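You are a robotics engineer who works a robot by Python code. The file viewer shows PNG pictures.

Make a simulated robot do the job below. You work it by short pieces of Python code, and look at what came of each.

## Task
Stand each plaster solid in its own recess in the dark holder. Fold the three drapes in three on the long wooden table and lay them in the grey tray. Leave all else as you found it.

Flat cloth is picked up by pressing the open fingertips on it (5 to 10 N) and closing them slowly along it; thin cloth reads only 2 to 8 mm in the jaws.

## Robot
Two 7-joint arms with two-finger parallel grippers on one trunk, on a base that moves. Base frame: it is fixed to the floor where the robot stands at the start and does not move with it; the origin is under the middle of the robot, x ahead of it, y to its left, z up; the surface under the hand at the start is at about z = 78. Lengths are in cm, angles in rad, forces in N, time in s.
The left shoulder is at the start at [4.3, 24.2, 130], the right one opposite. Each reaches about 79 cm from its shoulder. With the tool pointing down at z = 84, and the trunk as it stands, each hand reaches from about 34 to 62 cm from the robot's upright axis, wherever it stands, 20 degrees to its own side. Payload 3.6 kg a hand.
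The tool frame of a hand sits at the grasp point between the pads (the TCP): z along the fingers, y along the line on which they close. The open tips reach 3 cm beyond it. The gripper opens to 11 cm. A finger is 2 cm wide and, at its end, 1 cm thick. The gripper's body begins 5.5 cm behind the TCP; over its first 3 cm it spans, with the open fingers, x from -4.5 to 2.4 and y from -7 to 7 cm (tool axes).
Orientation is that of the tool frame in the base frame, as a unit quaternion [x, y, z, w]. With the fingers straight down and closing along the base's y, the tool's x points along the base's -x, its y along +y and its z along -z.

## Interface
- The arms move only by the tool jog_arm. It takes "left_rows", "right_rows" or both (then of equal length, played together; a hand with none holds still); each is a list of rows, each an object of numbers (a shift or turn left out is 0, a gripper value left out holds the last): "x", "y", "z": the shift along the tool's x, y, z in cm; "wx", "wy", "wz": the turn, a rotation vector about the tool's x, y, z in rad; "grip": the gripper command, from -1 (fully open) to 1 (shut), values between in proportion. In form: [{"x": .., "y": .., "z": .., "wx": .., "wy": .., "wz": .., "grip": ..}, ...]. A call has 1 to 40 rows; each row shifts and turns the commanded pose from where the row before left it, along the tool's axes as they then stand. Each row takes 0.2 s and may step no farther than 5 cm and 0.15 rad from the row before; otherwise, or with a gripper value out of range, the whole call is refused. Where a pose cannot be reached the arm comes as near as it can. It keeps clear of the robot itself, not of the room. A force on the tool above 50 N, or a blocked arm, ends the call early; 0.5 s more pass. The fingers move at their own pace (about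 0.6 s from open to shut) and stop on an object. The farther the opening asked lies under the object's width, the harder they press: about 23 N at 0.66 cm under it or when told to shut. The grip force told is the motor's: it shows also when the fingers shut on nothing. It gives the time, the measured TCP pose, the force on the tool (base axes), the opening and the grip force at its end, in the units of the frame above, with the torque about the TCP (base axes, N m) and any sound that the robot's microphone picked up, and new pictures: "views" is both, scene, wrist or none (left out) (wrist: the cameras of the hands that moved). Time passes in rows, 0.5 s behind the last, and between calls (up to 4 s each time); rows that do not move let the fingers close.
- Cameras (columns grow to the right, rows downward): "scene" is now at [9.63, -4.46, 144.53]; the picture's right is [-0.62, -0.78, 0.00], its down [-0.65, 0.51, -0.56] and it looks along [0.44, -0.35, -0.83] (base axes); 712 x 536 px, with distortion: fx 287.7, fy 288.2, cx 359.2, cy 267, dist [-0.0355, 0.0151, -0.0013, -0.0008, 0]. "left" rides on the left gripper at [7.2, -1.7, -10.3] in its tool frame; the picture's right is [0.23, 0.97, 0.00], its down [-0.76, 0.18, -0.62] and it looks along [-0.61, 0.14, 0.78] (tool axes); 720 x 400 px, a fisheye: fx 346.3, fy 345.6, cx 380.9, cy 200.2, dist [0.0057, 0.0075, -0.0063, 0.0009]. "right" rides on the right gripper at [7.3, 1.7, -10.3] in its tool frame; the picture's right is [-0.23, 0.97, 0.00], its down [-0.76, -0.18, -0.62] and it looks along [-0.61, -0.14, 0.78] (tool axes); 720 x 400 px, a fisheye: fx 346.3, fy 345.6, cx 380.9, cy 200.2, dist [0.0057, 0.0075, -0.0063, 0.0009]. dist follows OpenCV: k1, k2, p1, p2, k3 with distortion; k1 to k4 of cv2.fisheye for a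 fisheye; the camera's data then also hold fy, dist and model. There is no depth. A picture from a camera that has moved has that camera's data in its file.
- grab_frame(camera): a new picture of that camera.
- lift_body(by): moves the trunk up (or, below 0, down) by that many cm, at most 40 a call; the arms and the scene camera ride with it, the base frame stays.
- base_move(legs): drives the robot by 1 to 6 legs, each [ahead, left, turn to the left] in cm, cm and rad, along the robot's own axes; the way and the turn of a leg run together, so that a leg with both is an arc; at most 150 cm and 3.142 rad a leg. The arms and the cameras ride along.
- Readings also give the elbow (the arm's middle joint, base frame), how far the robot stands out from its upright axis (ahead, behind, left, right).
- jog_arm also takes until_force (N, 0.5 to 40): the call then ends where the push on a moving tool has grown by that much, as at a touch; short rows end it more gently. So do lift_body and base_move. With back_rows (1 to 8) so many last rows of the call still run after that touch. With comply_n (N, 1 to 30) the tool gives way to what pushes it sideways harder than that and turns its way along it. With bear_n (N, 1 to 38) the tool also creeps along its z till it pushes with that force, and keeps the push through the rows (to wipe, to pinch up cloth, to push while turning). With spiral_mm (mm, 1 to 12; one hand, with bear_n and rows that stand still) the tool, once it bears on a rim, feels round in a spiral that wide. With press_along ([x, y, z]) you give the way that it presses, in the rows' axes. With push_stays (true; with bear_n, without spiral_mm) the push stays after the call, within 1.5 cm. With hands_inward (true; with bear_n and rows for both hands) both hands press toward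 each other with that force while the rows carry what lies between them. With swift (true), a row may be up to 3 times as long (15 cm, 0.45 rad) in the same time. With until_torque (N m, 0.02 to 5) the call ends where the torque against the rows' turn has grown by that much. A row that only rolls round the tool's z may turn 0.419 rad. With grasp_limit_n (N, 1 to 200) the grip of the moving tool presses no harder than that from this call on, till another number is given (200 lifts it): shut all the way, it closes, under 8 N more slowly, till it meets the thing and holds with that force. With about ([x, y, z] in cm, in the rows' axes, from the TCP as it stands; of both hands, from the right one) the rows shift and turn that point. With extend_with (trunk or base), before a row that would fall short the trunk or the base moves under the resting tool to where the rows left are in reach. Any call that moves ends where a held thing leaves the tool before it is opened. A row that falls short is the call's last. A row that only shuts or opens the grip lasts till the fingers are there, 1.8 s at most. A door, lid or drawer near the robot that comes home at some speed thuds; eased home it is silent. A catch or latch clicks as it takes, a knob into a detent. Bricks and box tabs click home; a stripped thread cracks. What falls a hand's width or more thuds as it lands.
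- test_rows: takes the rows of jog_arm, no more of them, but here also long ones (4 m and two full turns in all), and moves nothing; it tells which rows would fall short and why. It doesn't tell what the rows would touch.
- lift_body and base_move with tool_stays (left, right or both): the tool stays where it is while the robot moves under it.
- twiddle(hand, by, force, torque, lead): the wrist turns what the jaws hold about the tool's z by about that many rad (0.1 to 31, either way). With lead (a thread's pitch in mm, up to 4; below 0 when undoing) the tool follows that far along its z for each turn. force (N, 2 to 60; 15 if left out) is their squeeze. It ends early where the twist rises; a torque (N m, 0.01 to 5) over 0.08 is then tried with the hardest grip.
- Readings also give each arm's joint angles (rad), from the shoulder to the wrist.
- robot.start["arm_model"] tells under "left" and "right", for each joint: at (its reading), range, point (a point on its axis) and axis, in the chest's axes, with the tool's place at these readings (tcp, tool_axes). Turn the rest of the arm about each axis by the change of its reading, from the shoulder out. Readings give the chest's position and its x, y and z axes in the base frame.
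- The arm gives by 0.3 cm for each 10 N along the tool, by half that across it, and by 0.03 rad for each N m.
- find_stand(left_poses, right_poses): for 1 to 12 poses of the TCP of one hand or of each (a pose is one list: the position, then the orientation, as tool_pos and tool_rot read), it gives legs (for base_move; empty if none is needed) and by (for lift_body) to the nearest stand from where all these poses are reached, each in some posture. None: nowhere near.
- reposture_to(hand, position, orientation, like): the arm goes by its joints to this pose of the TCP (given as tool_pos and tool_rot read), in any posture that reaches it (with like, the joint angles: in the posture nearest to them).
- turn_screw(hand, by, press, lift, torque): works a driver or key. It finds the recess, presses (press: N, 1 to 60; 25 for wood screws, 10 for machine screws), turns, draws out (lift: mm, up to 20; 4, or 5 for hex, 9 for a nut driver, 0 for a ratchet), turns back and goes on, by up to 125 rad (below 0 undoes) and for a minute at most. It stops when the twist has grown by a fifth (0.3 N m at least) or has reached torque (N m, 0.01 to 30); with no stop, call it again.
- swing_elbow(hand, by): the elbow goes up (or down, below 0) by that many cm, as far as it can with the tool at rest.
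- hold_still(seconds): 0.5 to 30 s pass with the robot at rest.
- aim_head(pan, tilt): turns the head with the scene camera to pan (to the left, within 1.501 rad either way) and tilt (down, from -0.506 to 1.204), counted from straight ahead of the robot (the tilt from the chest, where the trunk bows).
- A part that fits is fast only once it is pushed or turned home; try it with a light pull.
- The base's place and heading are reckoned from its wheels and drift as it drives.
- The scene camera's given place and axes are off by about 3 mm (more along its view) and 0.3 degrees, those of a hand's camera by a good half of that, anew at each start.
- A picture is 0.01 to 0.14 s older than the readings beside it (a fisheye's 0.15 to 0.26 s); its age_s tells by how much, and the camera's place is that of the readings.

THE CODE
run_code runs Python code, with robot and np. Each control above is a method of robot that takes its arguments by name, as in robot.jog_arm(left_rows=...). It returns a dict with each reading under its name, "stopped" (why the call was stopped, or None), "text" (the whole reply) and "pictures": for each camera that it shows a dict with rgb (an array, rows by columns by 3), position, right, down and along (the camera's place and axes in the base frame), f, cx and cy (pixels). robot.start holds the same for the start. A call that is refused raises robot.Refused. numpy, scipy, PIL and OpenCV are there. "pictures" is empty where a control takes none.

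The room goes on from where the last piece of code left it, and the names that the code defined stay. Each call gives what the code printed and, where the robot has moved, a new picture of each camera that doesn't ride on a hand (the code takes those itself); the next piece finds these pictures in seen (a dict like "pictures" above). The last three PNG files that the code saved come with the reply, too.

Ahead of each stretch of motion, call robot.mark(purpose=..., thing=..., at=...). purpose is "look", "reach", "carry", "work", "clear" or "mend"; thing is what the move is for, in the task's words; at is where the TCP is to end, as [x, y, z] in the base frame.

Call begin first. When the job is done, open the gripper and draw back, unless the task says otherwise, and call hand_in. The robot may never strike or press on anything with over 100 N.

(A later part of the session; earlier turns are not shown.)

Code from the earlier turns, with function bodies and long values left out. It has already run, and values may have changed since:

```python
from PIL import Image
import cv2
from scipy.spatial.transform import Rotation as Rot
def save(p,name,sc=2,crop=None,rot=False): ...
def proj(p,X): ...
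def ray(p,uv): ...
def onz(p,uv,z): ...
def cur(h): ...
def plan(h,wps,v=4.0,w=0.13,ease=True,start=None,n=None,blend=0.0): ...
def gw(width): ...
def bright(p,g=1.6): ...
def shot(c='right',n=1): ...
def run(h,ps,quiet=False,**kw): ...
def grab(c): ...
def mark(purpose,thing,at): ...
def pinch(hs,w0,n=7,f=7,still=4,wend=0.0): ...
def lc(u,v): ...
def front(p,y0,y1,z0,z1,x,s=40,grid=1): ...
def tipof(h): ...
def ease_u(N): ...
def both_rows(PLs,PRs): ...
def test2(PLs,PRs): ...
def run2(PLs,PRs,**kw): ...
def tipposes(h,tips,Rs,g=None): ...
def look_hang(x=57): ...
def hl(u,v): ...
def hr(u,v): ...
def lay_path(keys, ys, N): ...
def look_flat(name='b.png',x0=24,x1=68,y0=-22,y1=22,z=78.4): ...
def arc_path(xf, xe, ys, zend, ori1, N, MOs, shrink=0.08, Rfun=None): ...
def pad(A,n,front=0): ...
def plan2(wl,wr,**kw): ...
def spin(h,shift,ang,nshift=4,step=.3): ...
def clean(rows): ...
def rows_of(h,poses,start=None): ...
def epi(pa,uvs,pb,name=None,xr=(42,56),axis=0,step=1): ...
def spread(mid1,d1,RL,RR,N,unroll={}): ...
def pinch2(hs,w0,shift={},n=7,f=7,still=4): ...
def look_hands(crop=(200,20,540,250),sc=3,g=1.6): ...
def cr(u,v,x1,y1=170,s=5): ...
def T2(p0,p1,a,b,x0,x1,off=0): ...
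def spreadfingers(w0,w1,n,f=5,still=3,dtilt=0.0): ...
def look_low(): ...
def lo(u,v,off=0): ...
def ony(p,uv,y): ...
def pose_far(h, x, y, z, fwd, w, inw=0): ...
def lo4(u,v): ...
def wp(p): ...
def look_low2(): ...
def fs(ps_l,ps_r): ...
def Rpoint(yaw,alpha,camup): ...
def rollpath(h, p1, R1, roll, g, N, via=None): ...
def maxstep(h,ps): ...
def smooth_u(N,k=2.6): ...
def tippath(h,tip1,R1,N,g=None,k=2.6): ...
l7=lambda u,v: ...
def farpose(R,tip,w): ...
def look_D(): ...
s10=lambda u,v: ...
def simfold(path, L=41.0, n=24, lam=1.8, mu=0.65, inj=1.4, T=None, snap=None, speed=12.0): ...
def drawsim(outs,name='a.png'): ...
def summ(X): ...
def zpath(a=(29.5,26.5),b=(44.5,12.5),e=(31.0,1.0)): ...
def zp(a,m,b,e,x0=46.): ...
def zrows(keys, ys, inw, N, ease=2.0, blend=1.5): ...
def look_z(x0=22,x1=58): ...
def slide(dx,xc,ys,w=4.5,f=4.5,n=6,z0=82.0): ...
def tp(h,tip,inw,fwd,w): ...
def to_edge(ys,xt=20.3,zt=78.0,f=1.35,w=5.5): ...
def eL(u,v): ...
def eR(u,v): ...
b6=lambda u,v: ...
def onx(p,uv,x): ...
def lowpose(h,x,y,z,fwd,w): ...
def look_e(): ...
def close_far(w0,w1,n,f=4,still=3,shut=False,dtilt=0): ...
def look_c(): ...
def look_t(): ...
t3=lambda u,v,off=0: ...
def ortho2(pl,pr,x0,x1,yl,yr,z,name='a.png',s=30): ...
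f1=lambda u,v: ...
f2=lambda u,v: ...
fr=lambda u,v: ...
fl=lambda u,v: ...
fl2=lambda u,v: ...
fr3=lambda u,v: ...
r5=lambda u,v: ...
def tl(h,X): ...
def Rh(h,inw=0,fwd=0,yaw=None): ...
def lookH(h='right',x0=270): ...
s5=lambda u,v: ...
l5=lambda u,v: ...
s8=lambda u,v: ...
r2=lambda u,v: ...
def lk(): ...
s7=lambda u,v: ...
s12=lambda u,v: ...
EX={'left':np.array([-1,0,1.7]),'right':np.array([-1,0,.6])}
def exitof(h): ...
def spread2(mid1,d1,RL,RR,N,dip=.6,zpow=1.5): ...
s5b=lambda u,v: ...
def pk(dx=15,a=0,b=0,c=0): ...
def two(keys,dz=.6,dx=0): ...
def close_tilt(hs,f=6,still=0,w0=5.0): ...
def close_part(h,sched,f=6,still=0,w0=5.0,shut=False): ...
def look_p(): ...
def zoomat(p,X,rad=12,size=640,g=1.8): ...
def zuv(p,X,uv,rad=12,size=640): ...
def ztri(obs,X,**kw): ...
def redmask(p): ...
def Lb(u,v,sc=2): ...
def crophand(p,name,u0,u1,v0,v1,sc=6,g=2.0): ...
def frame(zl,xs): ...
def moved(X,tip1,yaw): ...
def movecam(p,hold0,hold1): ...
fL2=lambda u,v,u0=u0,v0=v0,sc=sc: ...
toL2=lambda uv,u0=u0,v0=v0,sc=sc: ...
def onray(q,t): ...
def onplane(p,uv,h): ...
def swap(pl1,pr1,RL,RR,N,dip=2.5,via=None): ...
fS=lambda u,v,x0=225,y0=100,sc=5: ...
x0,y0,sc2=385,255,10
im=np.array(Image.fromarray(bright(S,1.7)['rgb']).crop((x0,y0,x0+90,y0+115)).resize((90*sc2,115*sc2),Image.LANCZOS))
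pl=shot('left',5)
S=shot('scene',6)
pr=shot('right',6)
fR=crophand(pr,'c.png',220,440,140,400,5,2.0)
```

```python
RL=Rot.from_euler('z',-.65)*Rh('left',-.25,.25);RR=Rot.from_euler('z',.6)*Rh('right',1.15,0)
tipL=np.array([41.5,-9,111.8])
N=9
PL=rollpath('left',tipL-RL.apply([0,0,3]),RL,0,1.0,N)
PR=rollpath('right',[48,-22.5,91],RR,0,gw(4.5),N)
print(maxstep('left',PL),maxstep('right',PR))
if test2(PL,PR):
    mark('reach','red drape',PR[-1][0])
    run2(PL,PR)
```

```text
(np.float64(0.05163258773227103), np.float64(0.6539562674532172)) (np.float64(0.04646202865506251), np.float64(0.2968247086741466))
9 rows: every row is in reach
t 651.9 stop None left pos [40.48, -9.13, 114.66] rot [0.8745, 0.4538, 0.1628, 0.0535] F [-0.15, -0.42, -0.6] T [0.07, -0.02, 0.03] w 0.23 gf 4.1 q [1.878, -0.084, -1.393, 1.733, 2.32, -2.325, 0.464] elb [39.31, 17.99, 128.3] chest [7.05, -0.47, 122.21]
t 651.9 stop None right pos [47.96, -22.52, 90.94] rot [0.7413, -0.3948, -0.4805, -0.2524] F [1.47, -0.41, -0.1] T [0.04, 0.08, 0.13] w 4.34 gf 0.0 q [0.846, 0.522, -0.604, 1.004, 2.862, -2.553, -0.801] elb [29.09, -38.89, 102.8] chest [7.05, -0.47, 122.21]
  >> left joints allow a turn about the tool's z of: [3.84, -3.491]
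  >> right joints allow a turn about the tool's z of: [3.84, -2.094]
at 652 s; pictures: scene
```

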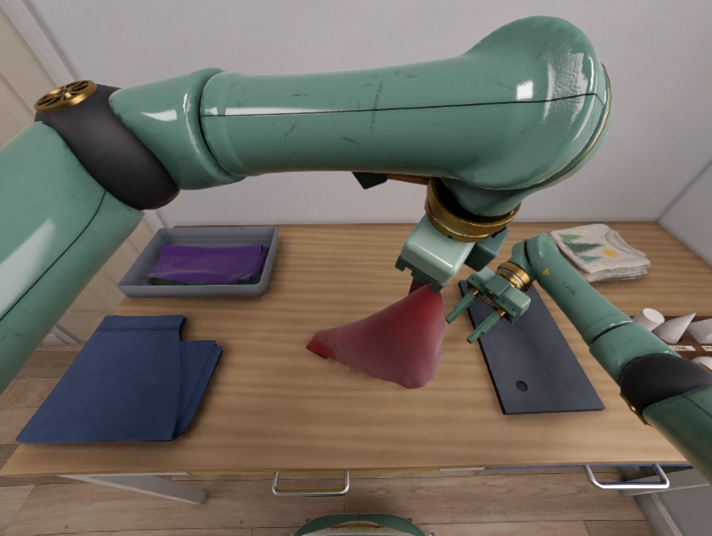

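```python
S=shot('scene',6);pr=shot('right',6)
fR=crophand(pr,'c.png',220,440,140,400,5,2.0)
save(bright(S,1.8),'a.png',6,crop=(350,230,530,420))
```

```text
at 653 s; pictures: c.png, a.png
```

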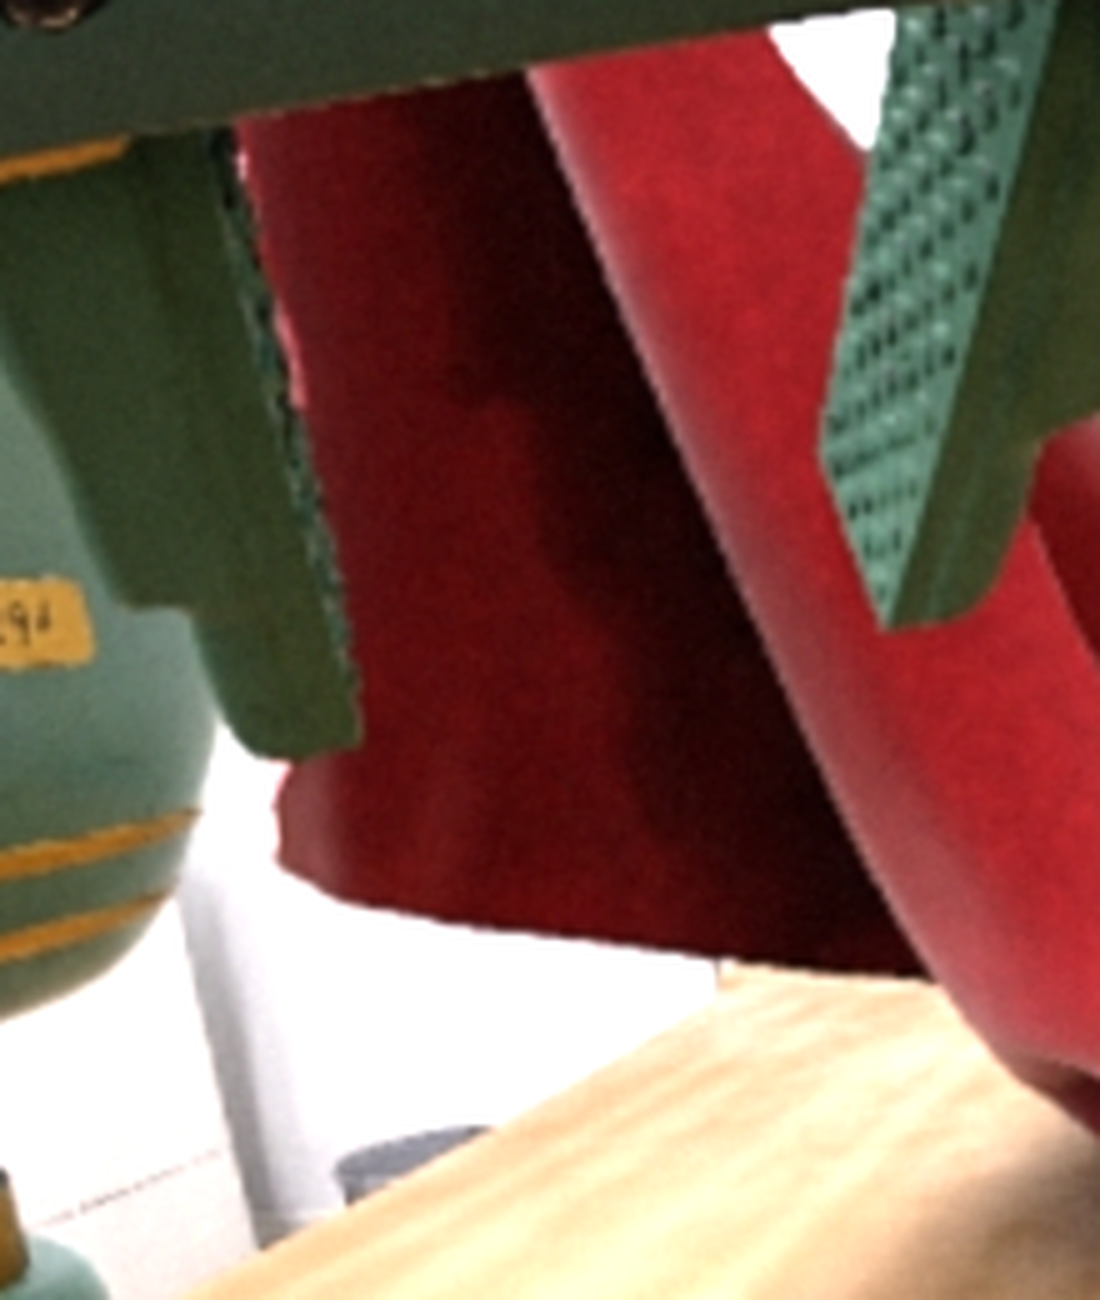

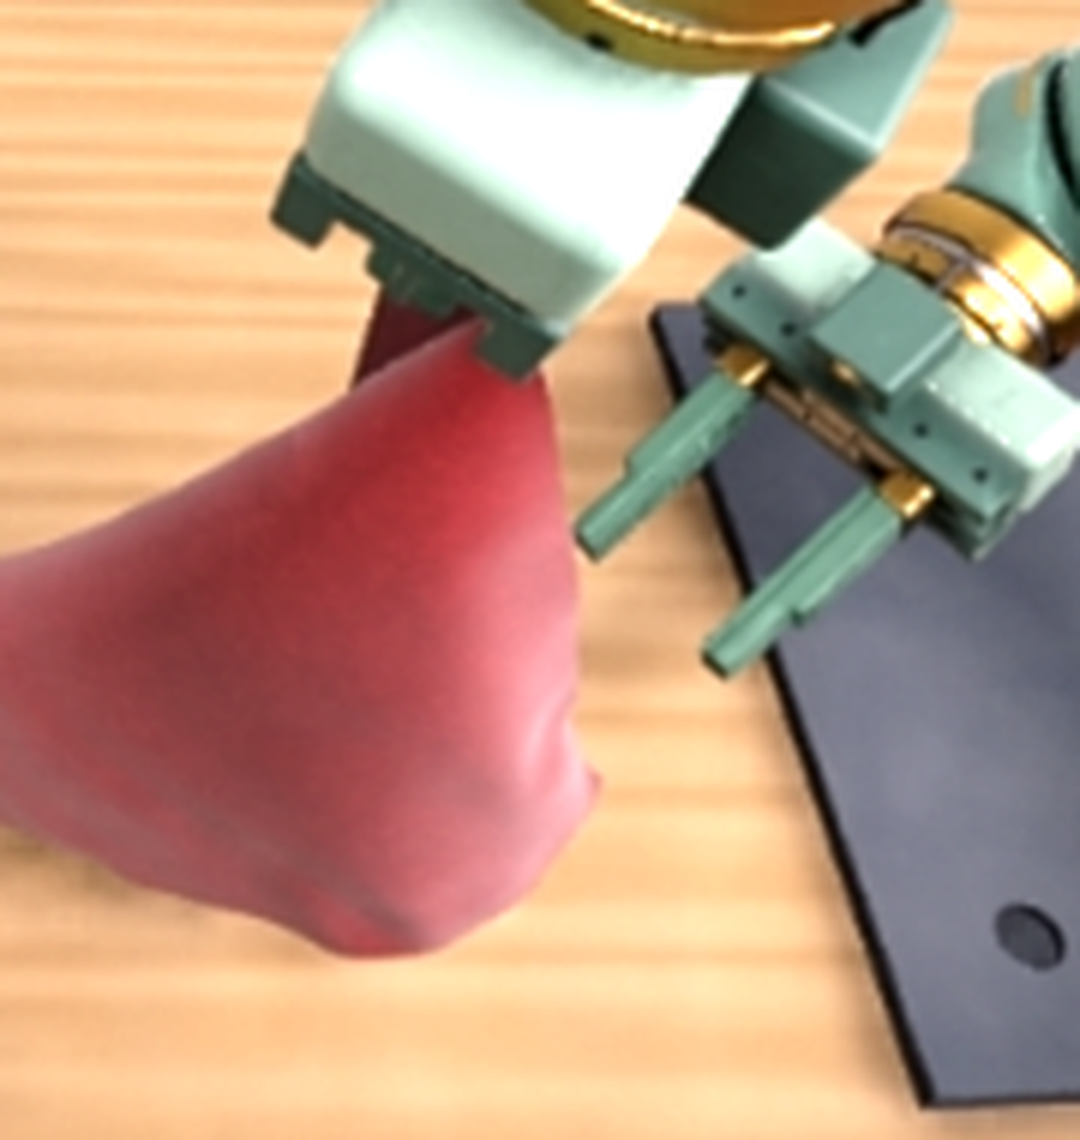

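```python
S=shot('scene',6);pr=shot('right',4)
fS=lambda u,v,x0=350,y0=230,sc=6:(x0+(u+.5)/sc-.5,y0+(v+.5)/sc-.5)
for z in(87.5,88,88.5,89,89.5,90):
    X=onz(S,fS(600,775),z)[0]-[0,.4,0];uv=proj(pr,X)[0];print(X.round(2),'crop',((719-uv[0]-220+.5)*5).round(),((399-uv[1]-140+.5)*5).round(),'dist',np.linalg.norm(X-exitof('left')).round(2),tl('right',X))
save(bright(S,1.8),'a.png',6,crop=(350,230,530,420))
```

```text
[ 42.11 -18.06  87.5 ] crop 398.0 856.0 dist 27.13 [0.28 2.32 7.77]
[ 41.87 -17.89  88.  ] crop 380.0 814.0 dist 26.59 [-0.29  2.44  7.82]
[ 41.62 -17.72  88.5 ] crop 363.0 772.0 dist 26.06 [-0.86  2.55  7.87]
[ 41.37 -17.55  89.  ] crop 346.0 731.0 dist 25.52 [-1.43  2.66  7.92]
[ 41.13 -17.38  89.5 ] crop 330.0 691.0 dist 24.99 [-2.    2.77  7.97]
[ 40.88 -17.21  90.  ] crop 314.0 653.0 dist 24.47 [-2.57  2.88  8.02]
at 653 s; pictures: a.png
```

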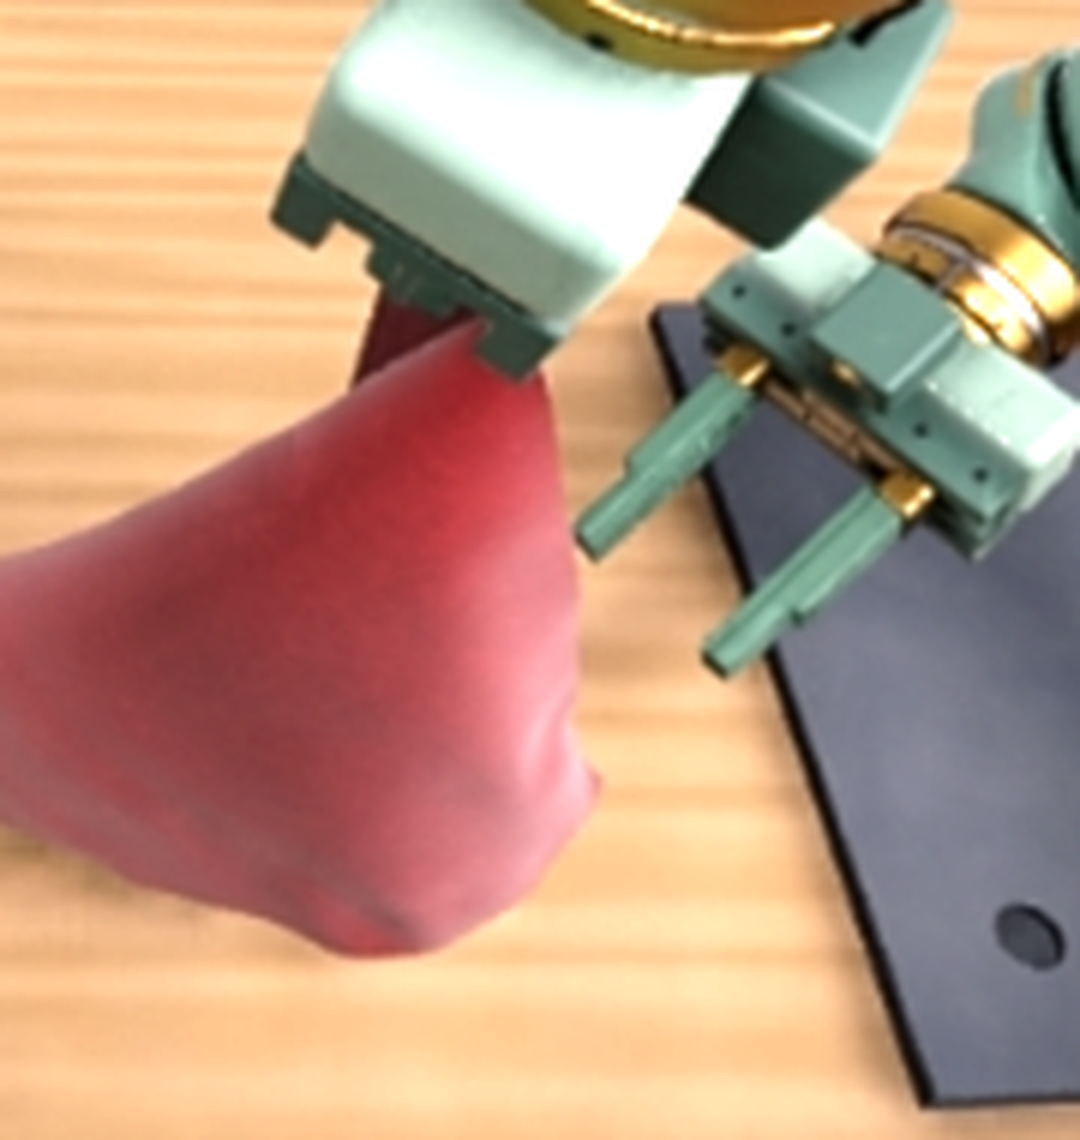

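```python
A=np.array([41.1,-17.4,89.5]);RR=Rot.from_euler('z',.58)*Rh('right',1.2,0)
p1=A-RR.apply([.7,0,4.8])
ps=plan('right',[(p1,RR,gw(4.0))],v=2)
t=robot.test_rows(right_rows=rows_of('right',ps+plan('right',[(A-RR.apply([.9,0,.7]),RR,None)],start=(p1,RR))))['text'];print(t[:200])
if 'every row' in t and 'short' not in t:
    mark('reach','red drape',p1);run('right',ps)
    pr_0=pr;S=shot('scene',6);pr=shot('right',6)
    fR=crophand(pr,'c.png',220,440,140,400,5,2.0)
    save(bright(S,1.8),'a.png',10,crop=(400,300,500,400))
```

```text
every row is in reach
t 654.5 stop None right pos [43.39, -20.99, 91.85] rot [0.7287, -0.3904, -0.4962, -0.2653] F [1.55, -0.3, 0.0] T [0.02, 0.05, 0.15] w 4.06 gf 0.0 q [0.667, 0.599, -0.536, 1.309, 2.841, -2.405, -0.77] elb [24.71, -41.08, 100.59] chest [7.05, -0.48, 122.21]
  >> right joints allow a turn about the tool's z of: [4.014, -2.269]
at 655 s; pictures: scene, c.png, a.png
```

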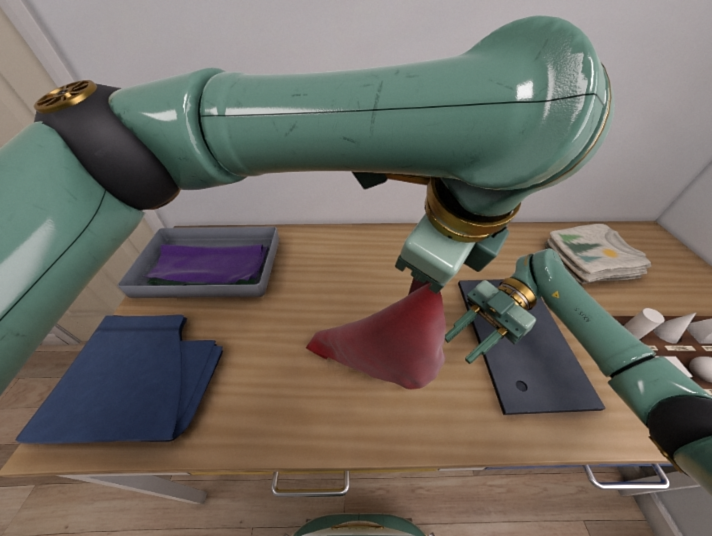

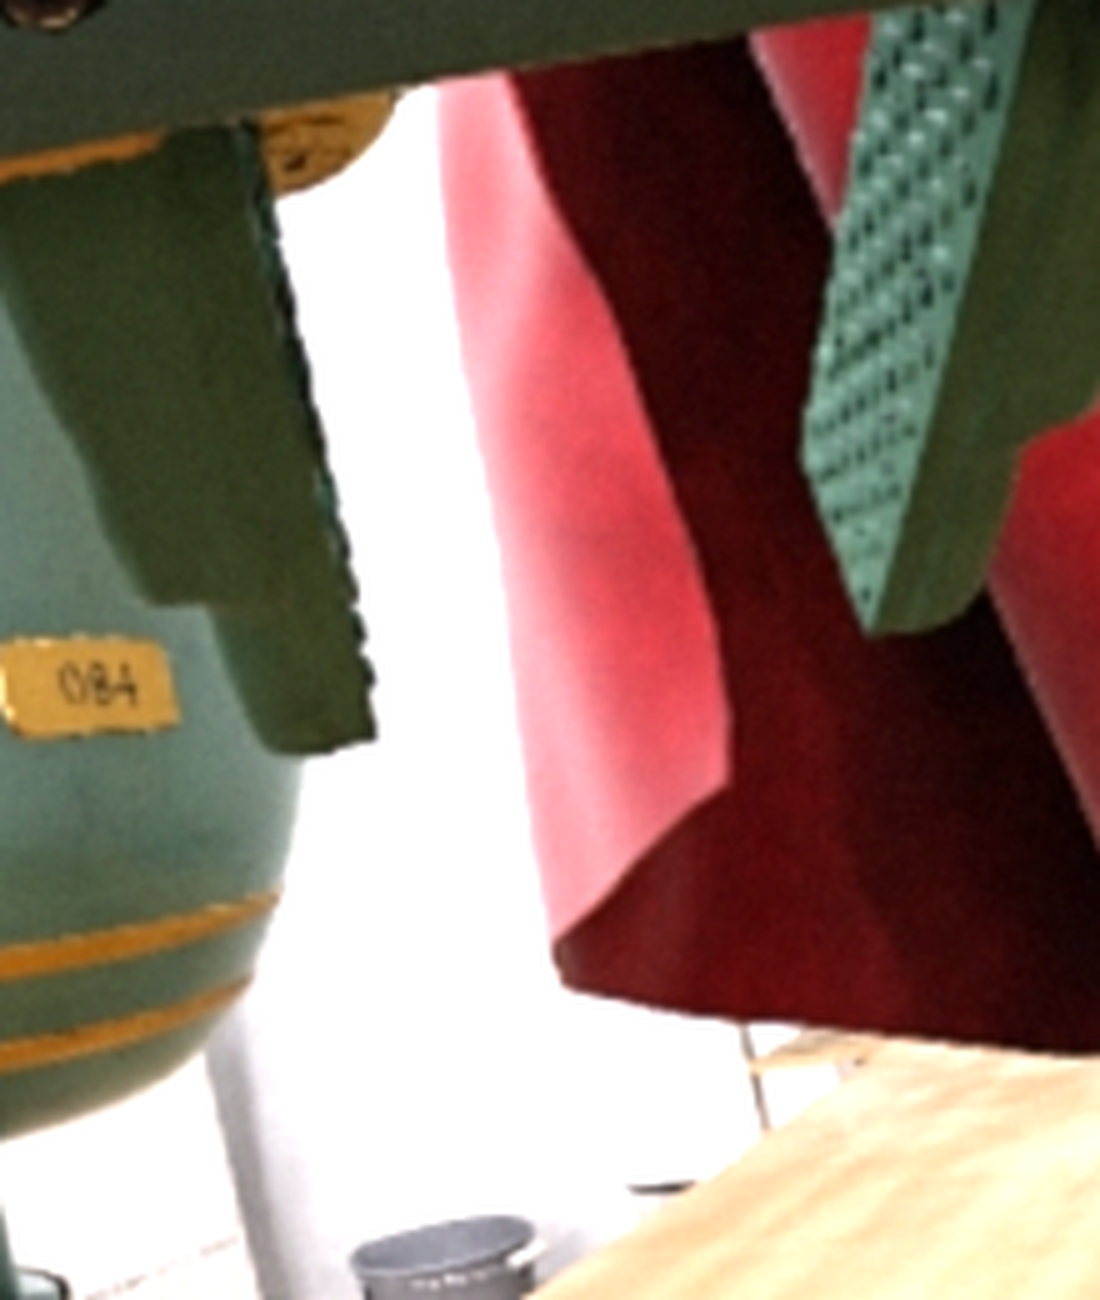

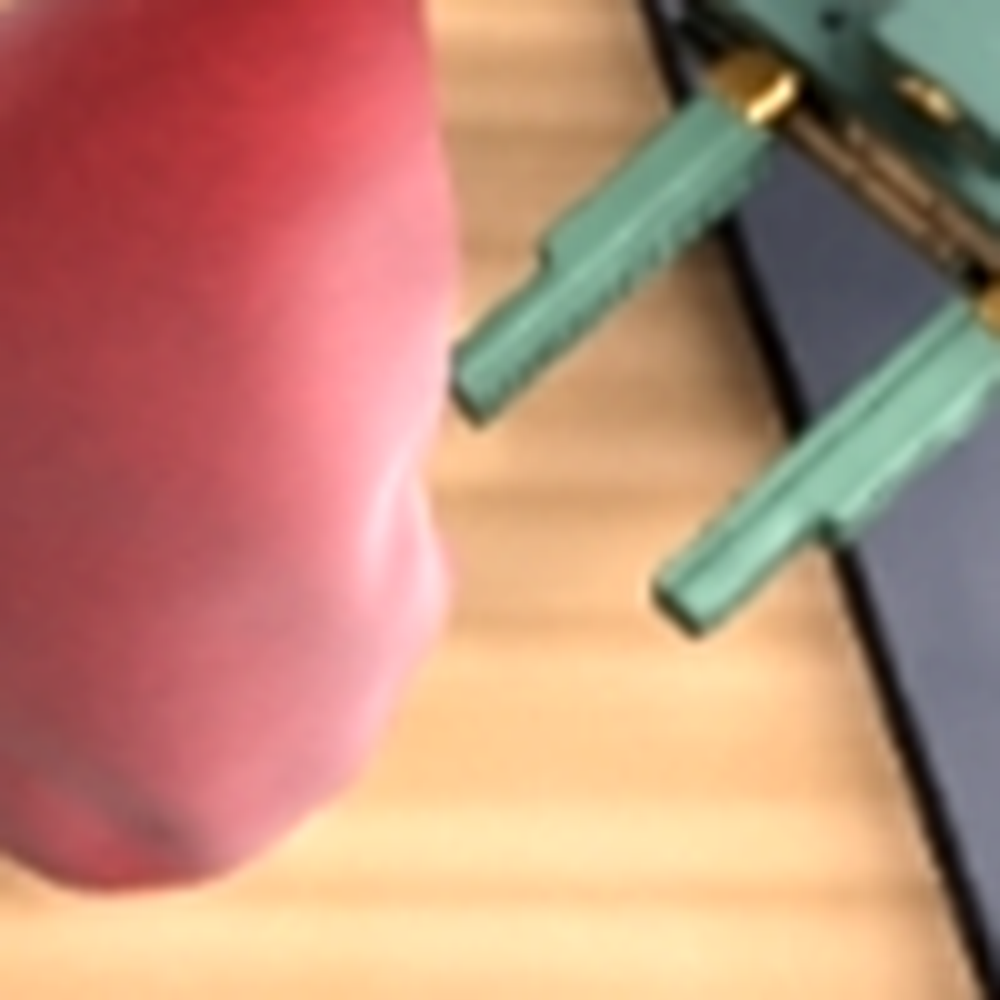

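```python
S=shot('scene',6);pr=shot('right',6)
fR=crophand(pr,'c.png',220,440,140,400,5,2.0)
save(bright(S,1.8),'a.png',10,crop=(400,300,500,400))
```

```text
at 655 s; pictures: c.png, a.png
```

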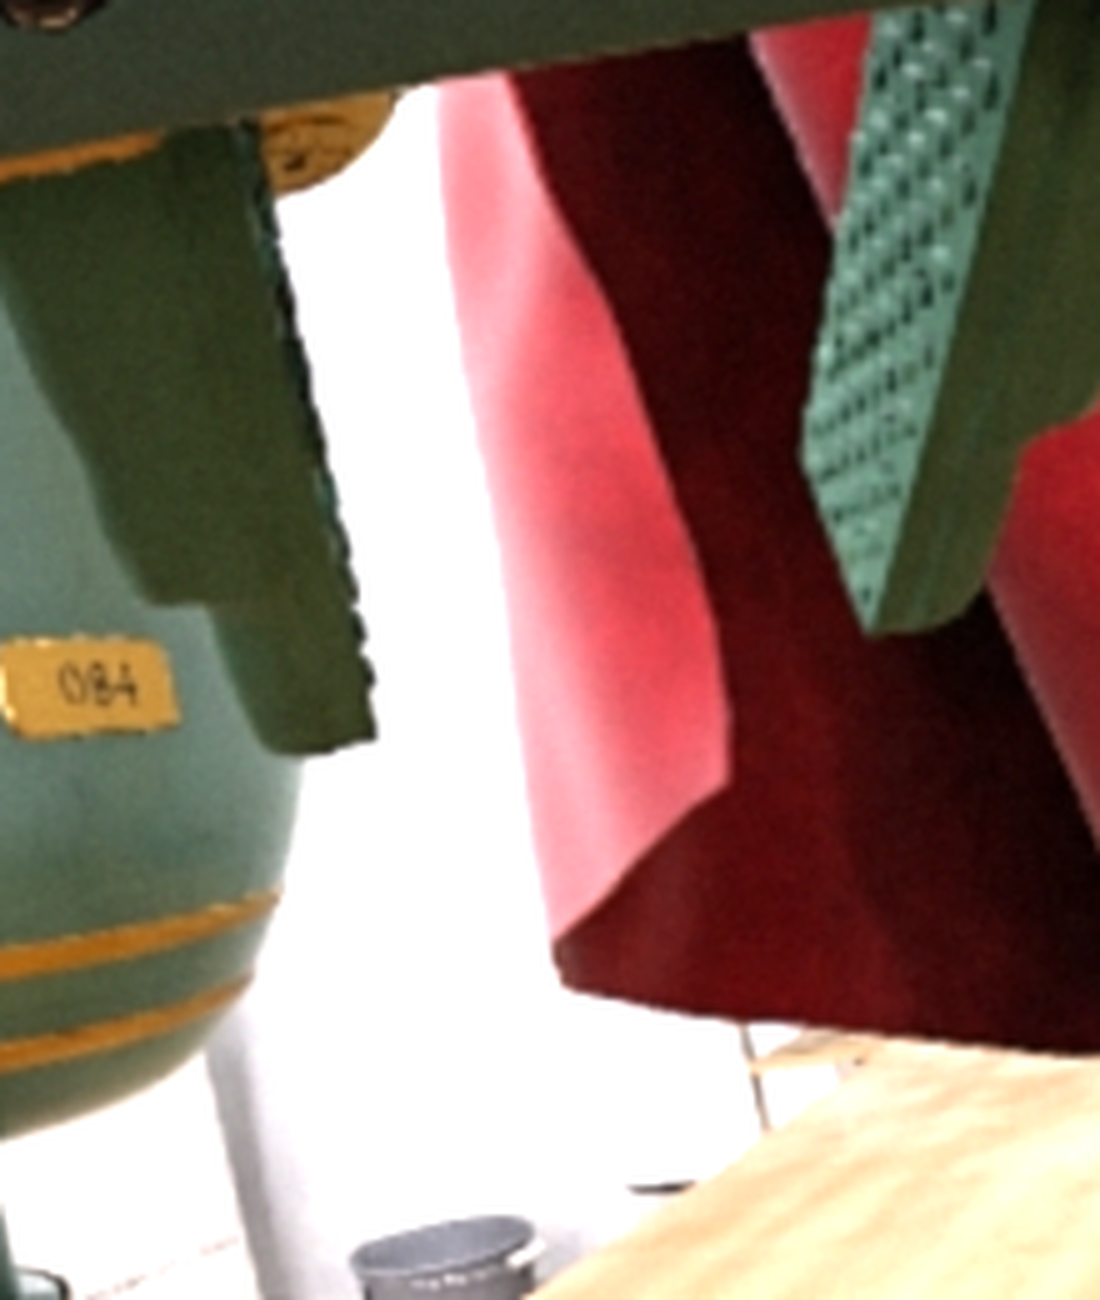

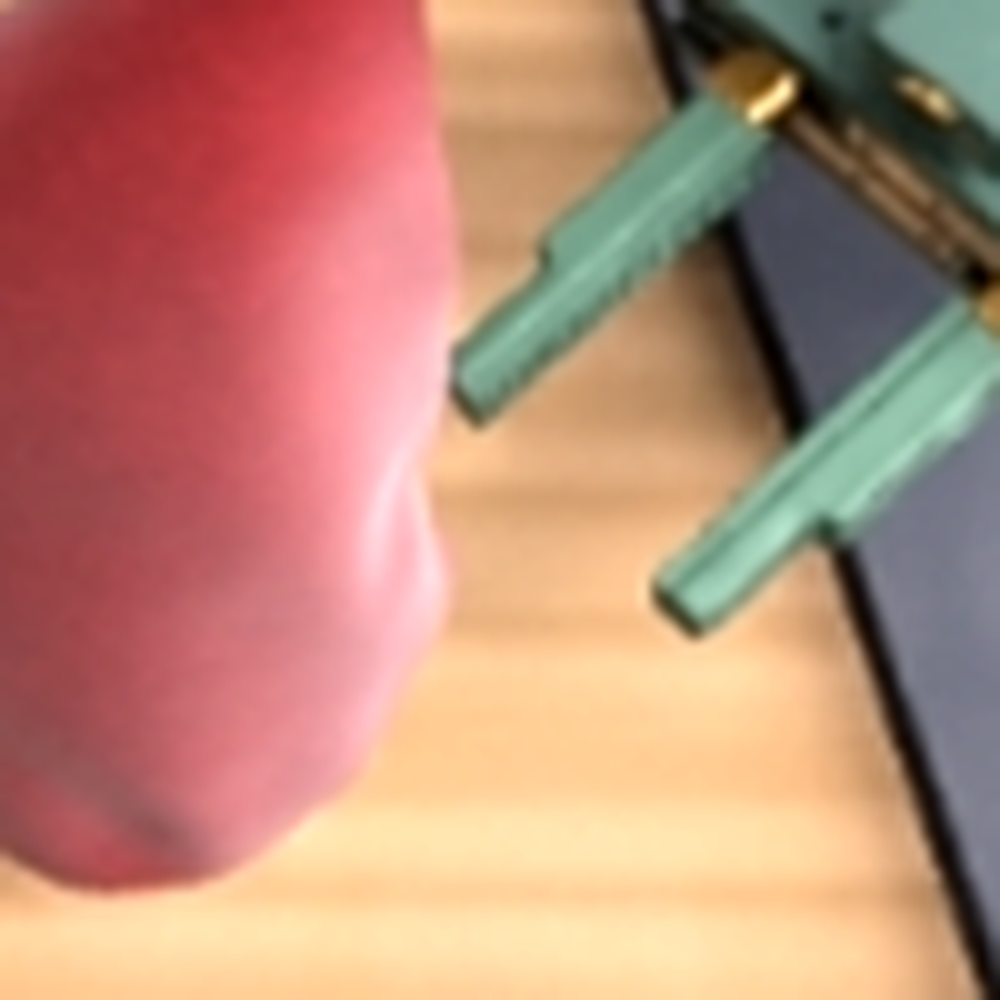

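```python
x0,y0,sc2=400,300,10
im=np.array(Image.fromarray(bright(S,1.7)['rgb']).crop((x0,y0,x0+100,y0+100)).resize((1000,1000),Image.LANCZOS))
P,R=cur('right');zt=R.apply([0,0,1])
def ontz(p,uv,h,zz):
    P,R=cur(h);n=R.apply([0,0,1]);d=ray(p,uv)[0];return p['position']+d*((P+n*zz-p['position'])@n)/(d@n)
for q,col in(((728,780),(0,255,255)),((650,850),(255,255,0)),((560,940),(0,255,0)),((712,600),(255,0,255)),((610,310),(255,255,255))):
    for zz in np.arange(2,13,1.):
        X=ontz(pr,fR(*q),'right',zz);u=(proj(S,X)[0]+.5-[x0,y0])*sc2;cv2.circle(im,(int(u[0]),int(u[1])),3,col,-1)
        if zz%2==0: cv2.putText(im,'%g'%zz,(int(u[0])-5,int(u[1])-6),0,.45,col,1)
    print(q,[tl('right',ontz(pr,fR(*q),'right',zz)).tolist() for zz in(4,5,6,8)])
for xx in(-1,1):
  for yy in(-2.03,2.03):
    u=(proj(S,P+R.apply([xx,yy,3]))[0]+.5-[x0,y0])*sc2;cv2.circle(im,(int(u[0]),int(u[1])),3,(255,0,0) if xx<0 else (0,0,255),-1)
Image.fromarray(im).save('a.png')
```

```text
(728, 780) [[1.68, -0.77, 4.0], [1.3, -0.95, 5.0], [0.92, -1.12, 6.0], [0.15, -1.48, 8.0]]
(650, 850) [[2.17, 0.07, 4.0], [1.82, -0.05, 5.0], [1.47, -0.17, 6.0], [0.77, -0.41, 8.0]]
(560, 940) [[2.81, 1.01, 4.0], [2.5, 0.96, 5.0], [2.2, 0.9, 6.0], [1.59, 0.8, 8.0]]
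(712, 600) [[-0.13, -1.11, 4.0], [-0.64, -1.31, 5.0], [-1.15, -1.51, 6.0], [-2.17, -1.91, 8.0]]
(610, 310) [[-3.72, -0.97, 4.0], [-4.48, -1.16, 5.0], [-5.24, -1.35, 6.0], [-6.76, -1.74, 8.0]]
at 655 s; pictures: a.png
```

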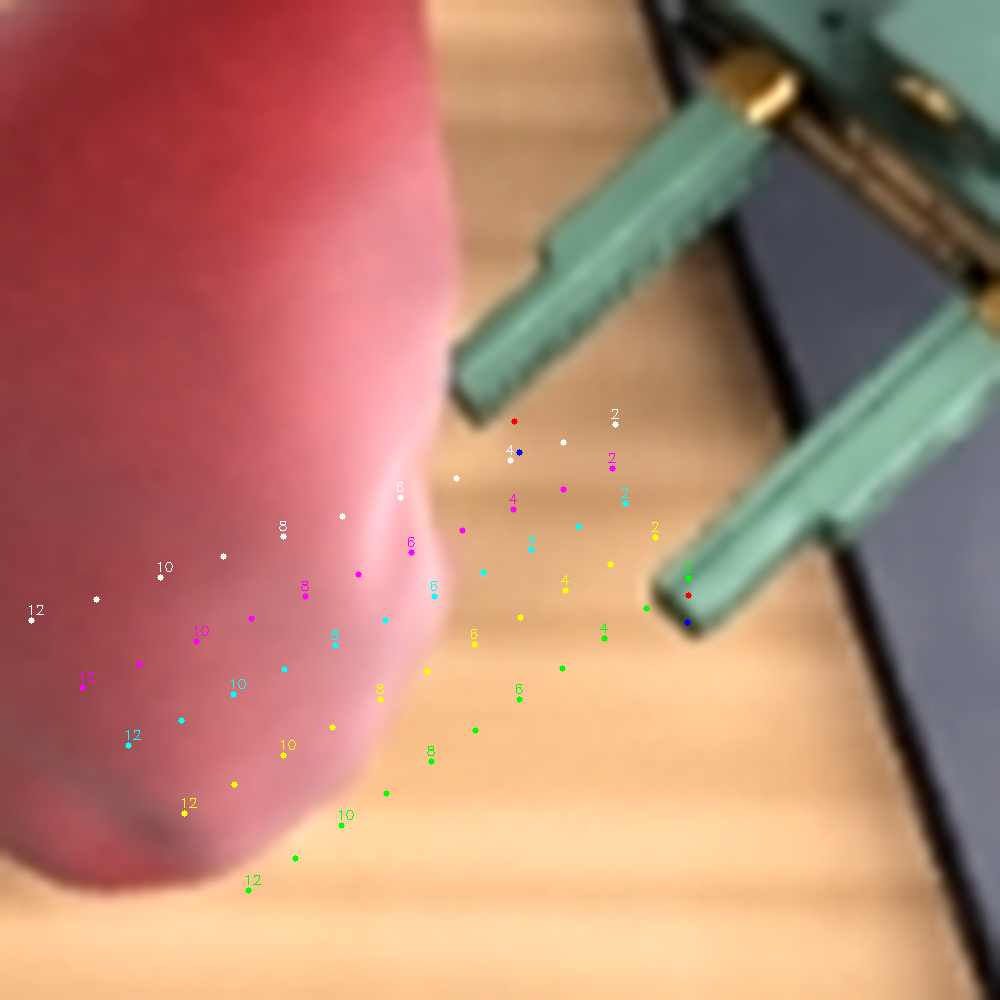

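```python
P,R=cur('right');p1=P+R.apply([.35,-.8,4.5])
ps=plan('right',[(p1,R,gw(4.0))],v=1.8)
t=robot.test_rows(right_rows=rows_of('right',ps))['text'];print(len(ps),t[:200])
if 'every row' in t and 'short' not in t:
    mark('reach','red drape',p1)
    ps+=[(p1,R,gw(w)) for w in(3.2,2.0,1.0)]+[(p1,R,1.0)]
    run('right',ps)
    S=shot('scene',5);pr=shot('right',5)
    save(bright(S,1.8),'a.png',10,crop=(400,300,500,400))
    fR=crophand(pr,'c.png',250,450,130,370,5,2.2)
```

```text
5 every row is in reach
t 666.9 stop None right pos [41.86, -17.11, 89.89] rot [0.7272, -0.3908, -0.4975, -0.2664] F [1.57, -0.4, 0.1] T [0.01, 0.06, 0.15] w 0.23 gf 2.8 q [0.592, 0.522, -0.508, 1.37, 2.7, -2.32, -0.792] elb [23.66, -38.98, 98.41] chest [7.05, -0.47, 122.21]
  >> left_mean force: [-0.12, -0.37, -0.47]
  >> right_mean force: [1.51, -0.57, 0.03]
  >> right joints allow a turn about the tool's z of: [4.189, -2.618]
at 667 s; pictures: scene, a.png, c.png
```

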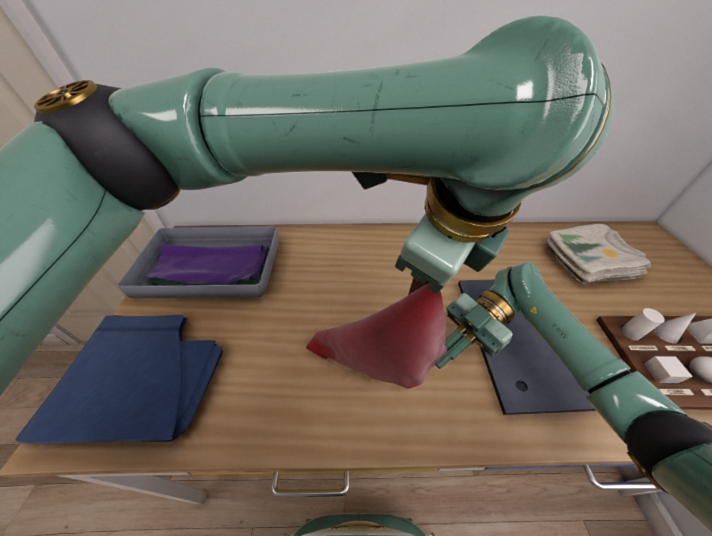

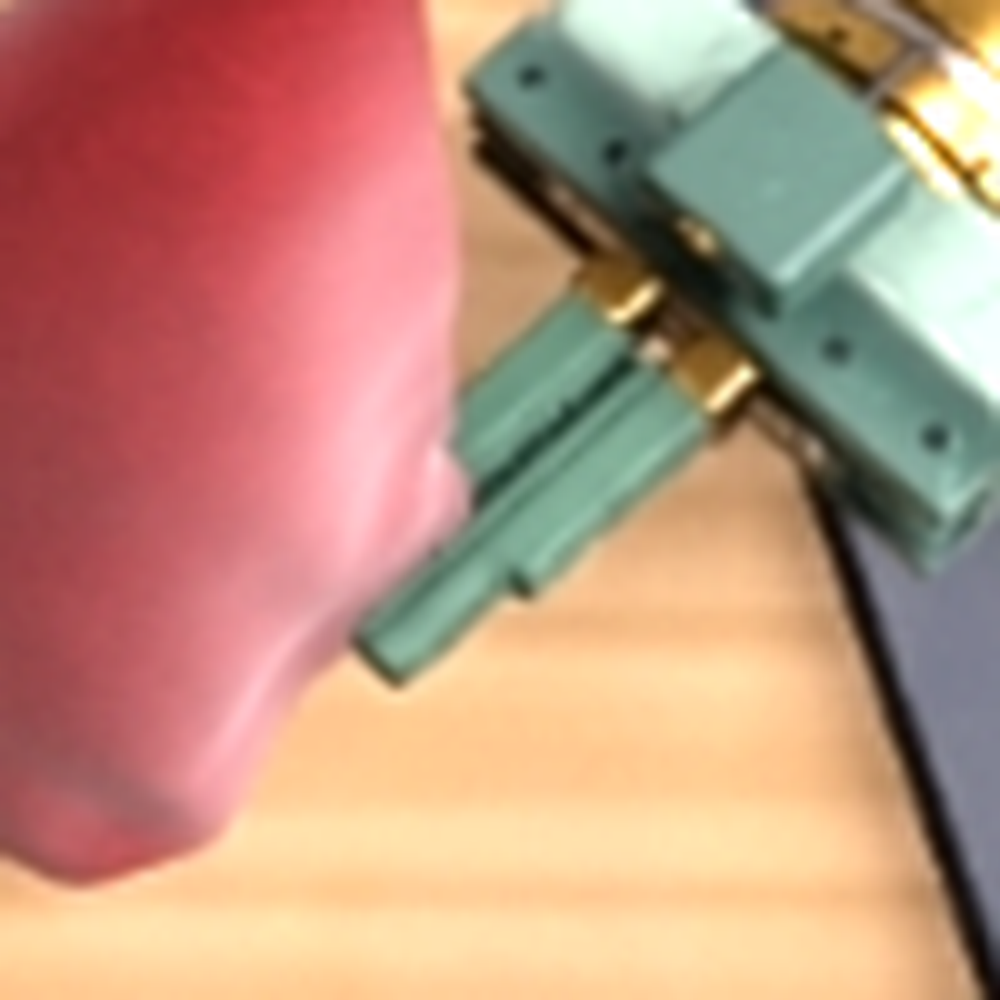

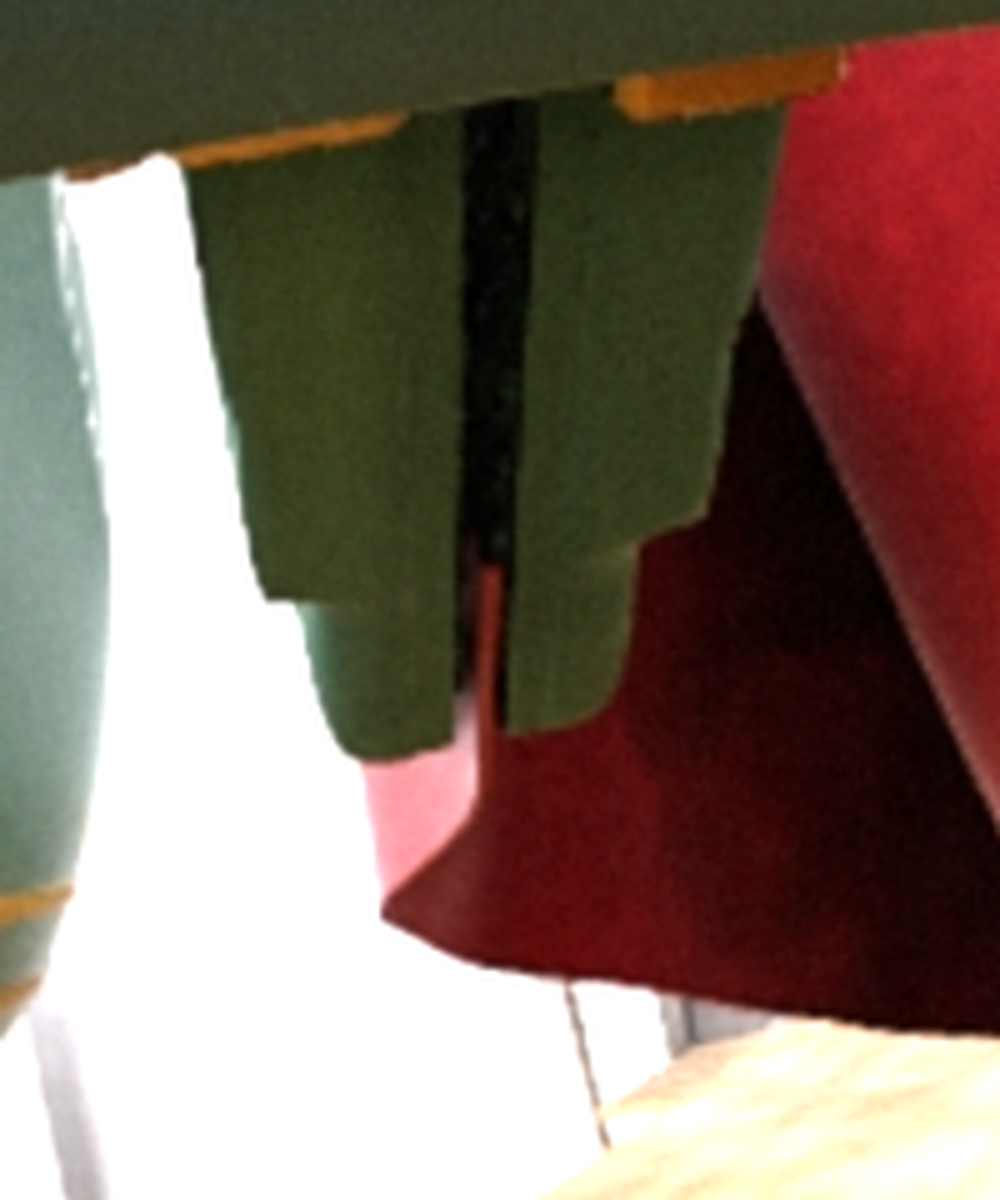

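```python
EX['left']=np.array([-1,0,.5]);EX['right']=np.array([-1,0,.8])
print(np.linalg.norm(exitof('left')-exitof('right')))
PL,PR=spread2([59,1,123.5],24.3,Rh('left',-.03,.55),Rh('right',.02,.55),18,dip=1.0)
print(maxstep('left',PL),maxstep('right',PR))
if test2(PL,PR):
    mark('carry','red drape',PR[-1][0])
    run2(PL,PR)
```

```text
24.273661355278783
(np.float64(0.04016847468236542), np.float64(2.5151525752471535)) (np.float64(0.09229245142469449), np.float64(2.5909780654541743))
18 rows: every row is in reach
t 671.1 stop None left pos [58.74, 14.1, 124.06] rot [0.6803, 0.6796, 0.2062, 0.181] F [-0.54, -0.47, -0.4] T [0.07, -0.06, 0.02] w 0.23 gf 4.0 q [1.785, 0.499, -1.105, 1.665, 2.04, -2.354, 0.321] elb [37.52, 36.13, 126.09] chest [7.06, -0.45, 122.22]
t 671.1 stop None right pos [58.5, -12.18, 124.25] rot [-0.6823, 0.6779, -0.1863, 0.2005] F [-0.75, -0.4, -0.3] T [0.03, -0.1, 0.02] w 0.23 gf 2.9 q [1.724, 0.396, -1.007, 1.632, 2.026, -2.419, 0.367] elb [38.4, -34.53, 124.6] chest [7.06, -0.45, 122.22]
  >> left joints allow a turn about the tool's z of: [3.491, -2.967]
  >> right joints allow a turn about the tool's z of: [3.491, -3.491]
at 671 s; pictures: scene
```

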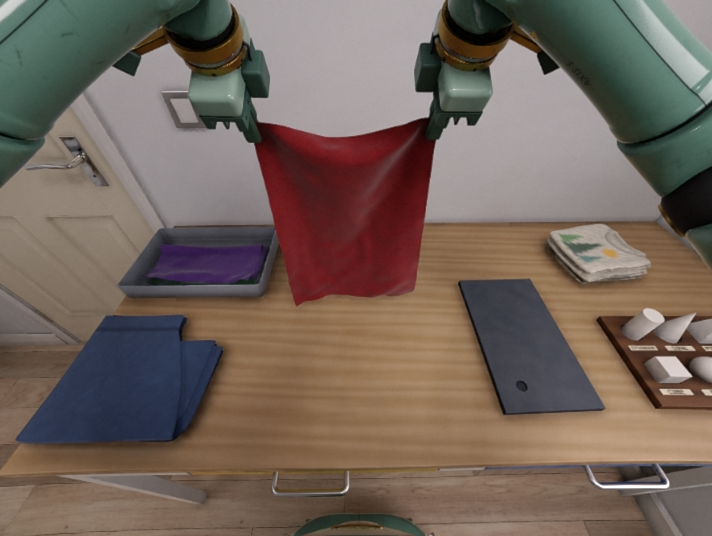

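```python
S,pl,pr=look_hang()
Image.fromarray(front(bright(S,1.6),-20,22,78,130,58.5,s=22,grid=2)).save('b.png');print(tipof('left'),tipof('right'))
```

```text
[ 60.32   14.202 121.512] [ 60.078 -12.117 121.699]
at 672 s; pictures: a.png, c.png, b.png
```

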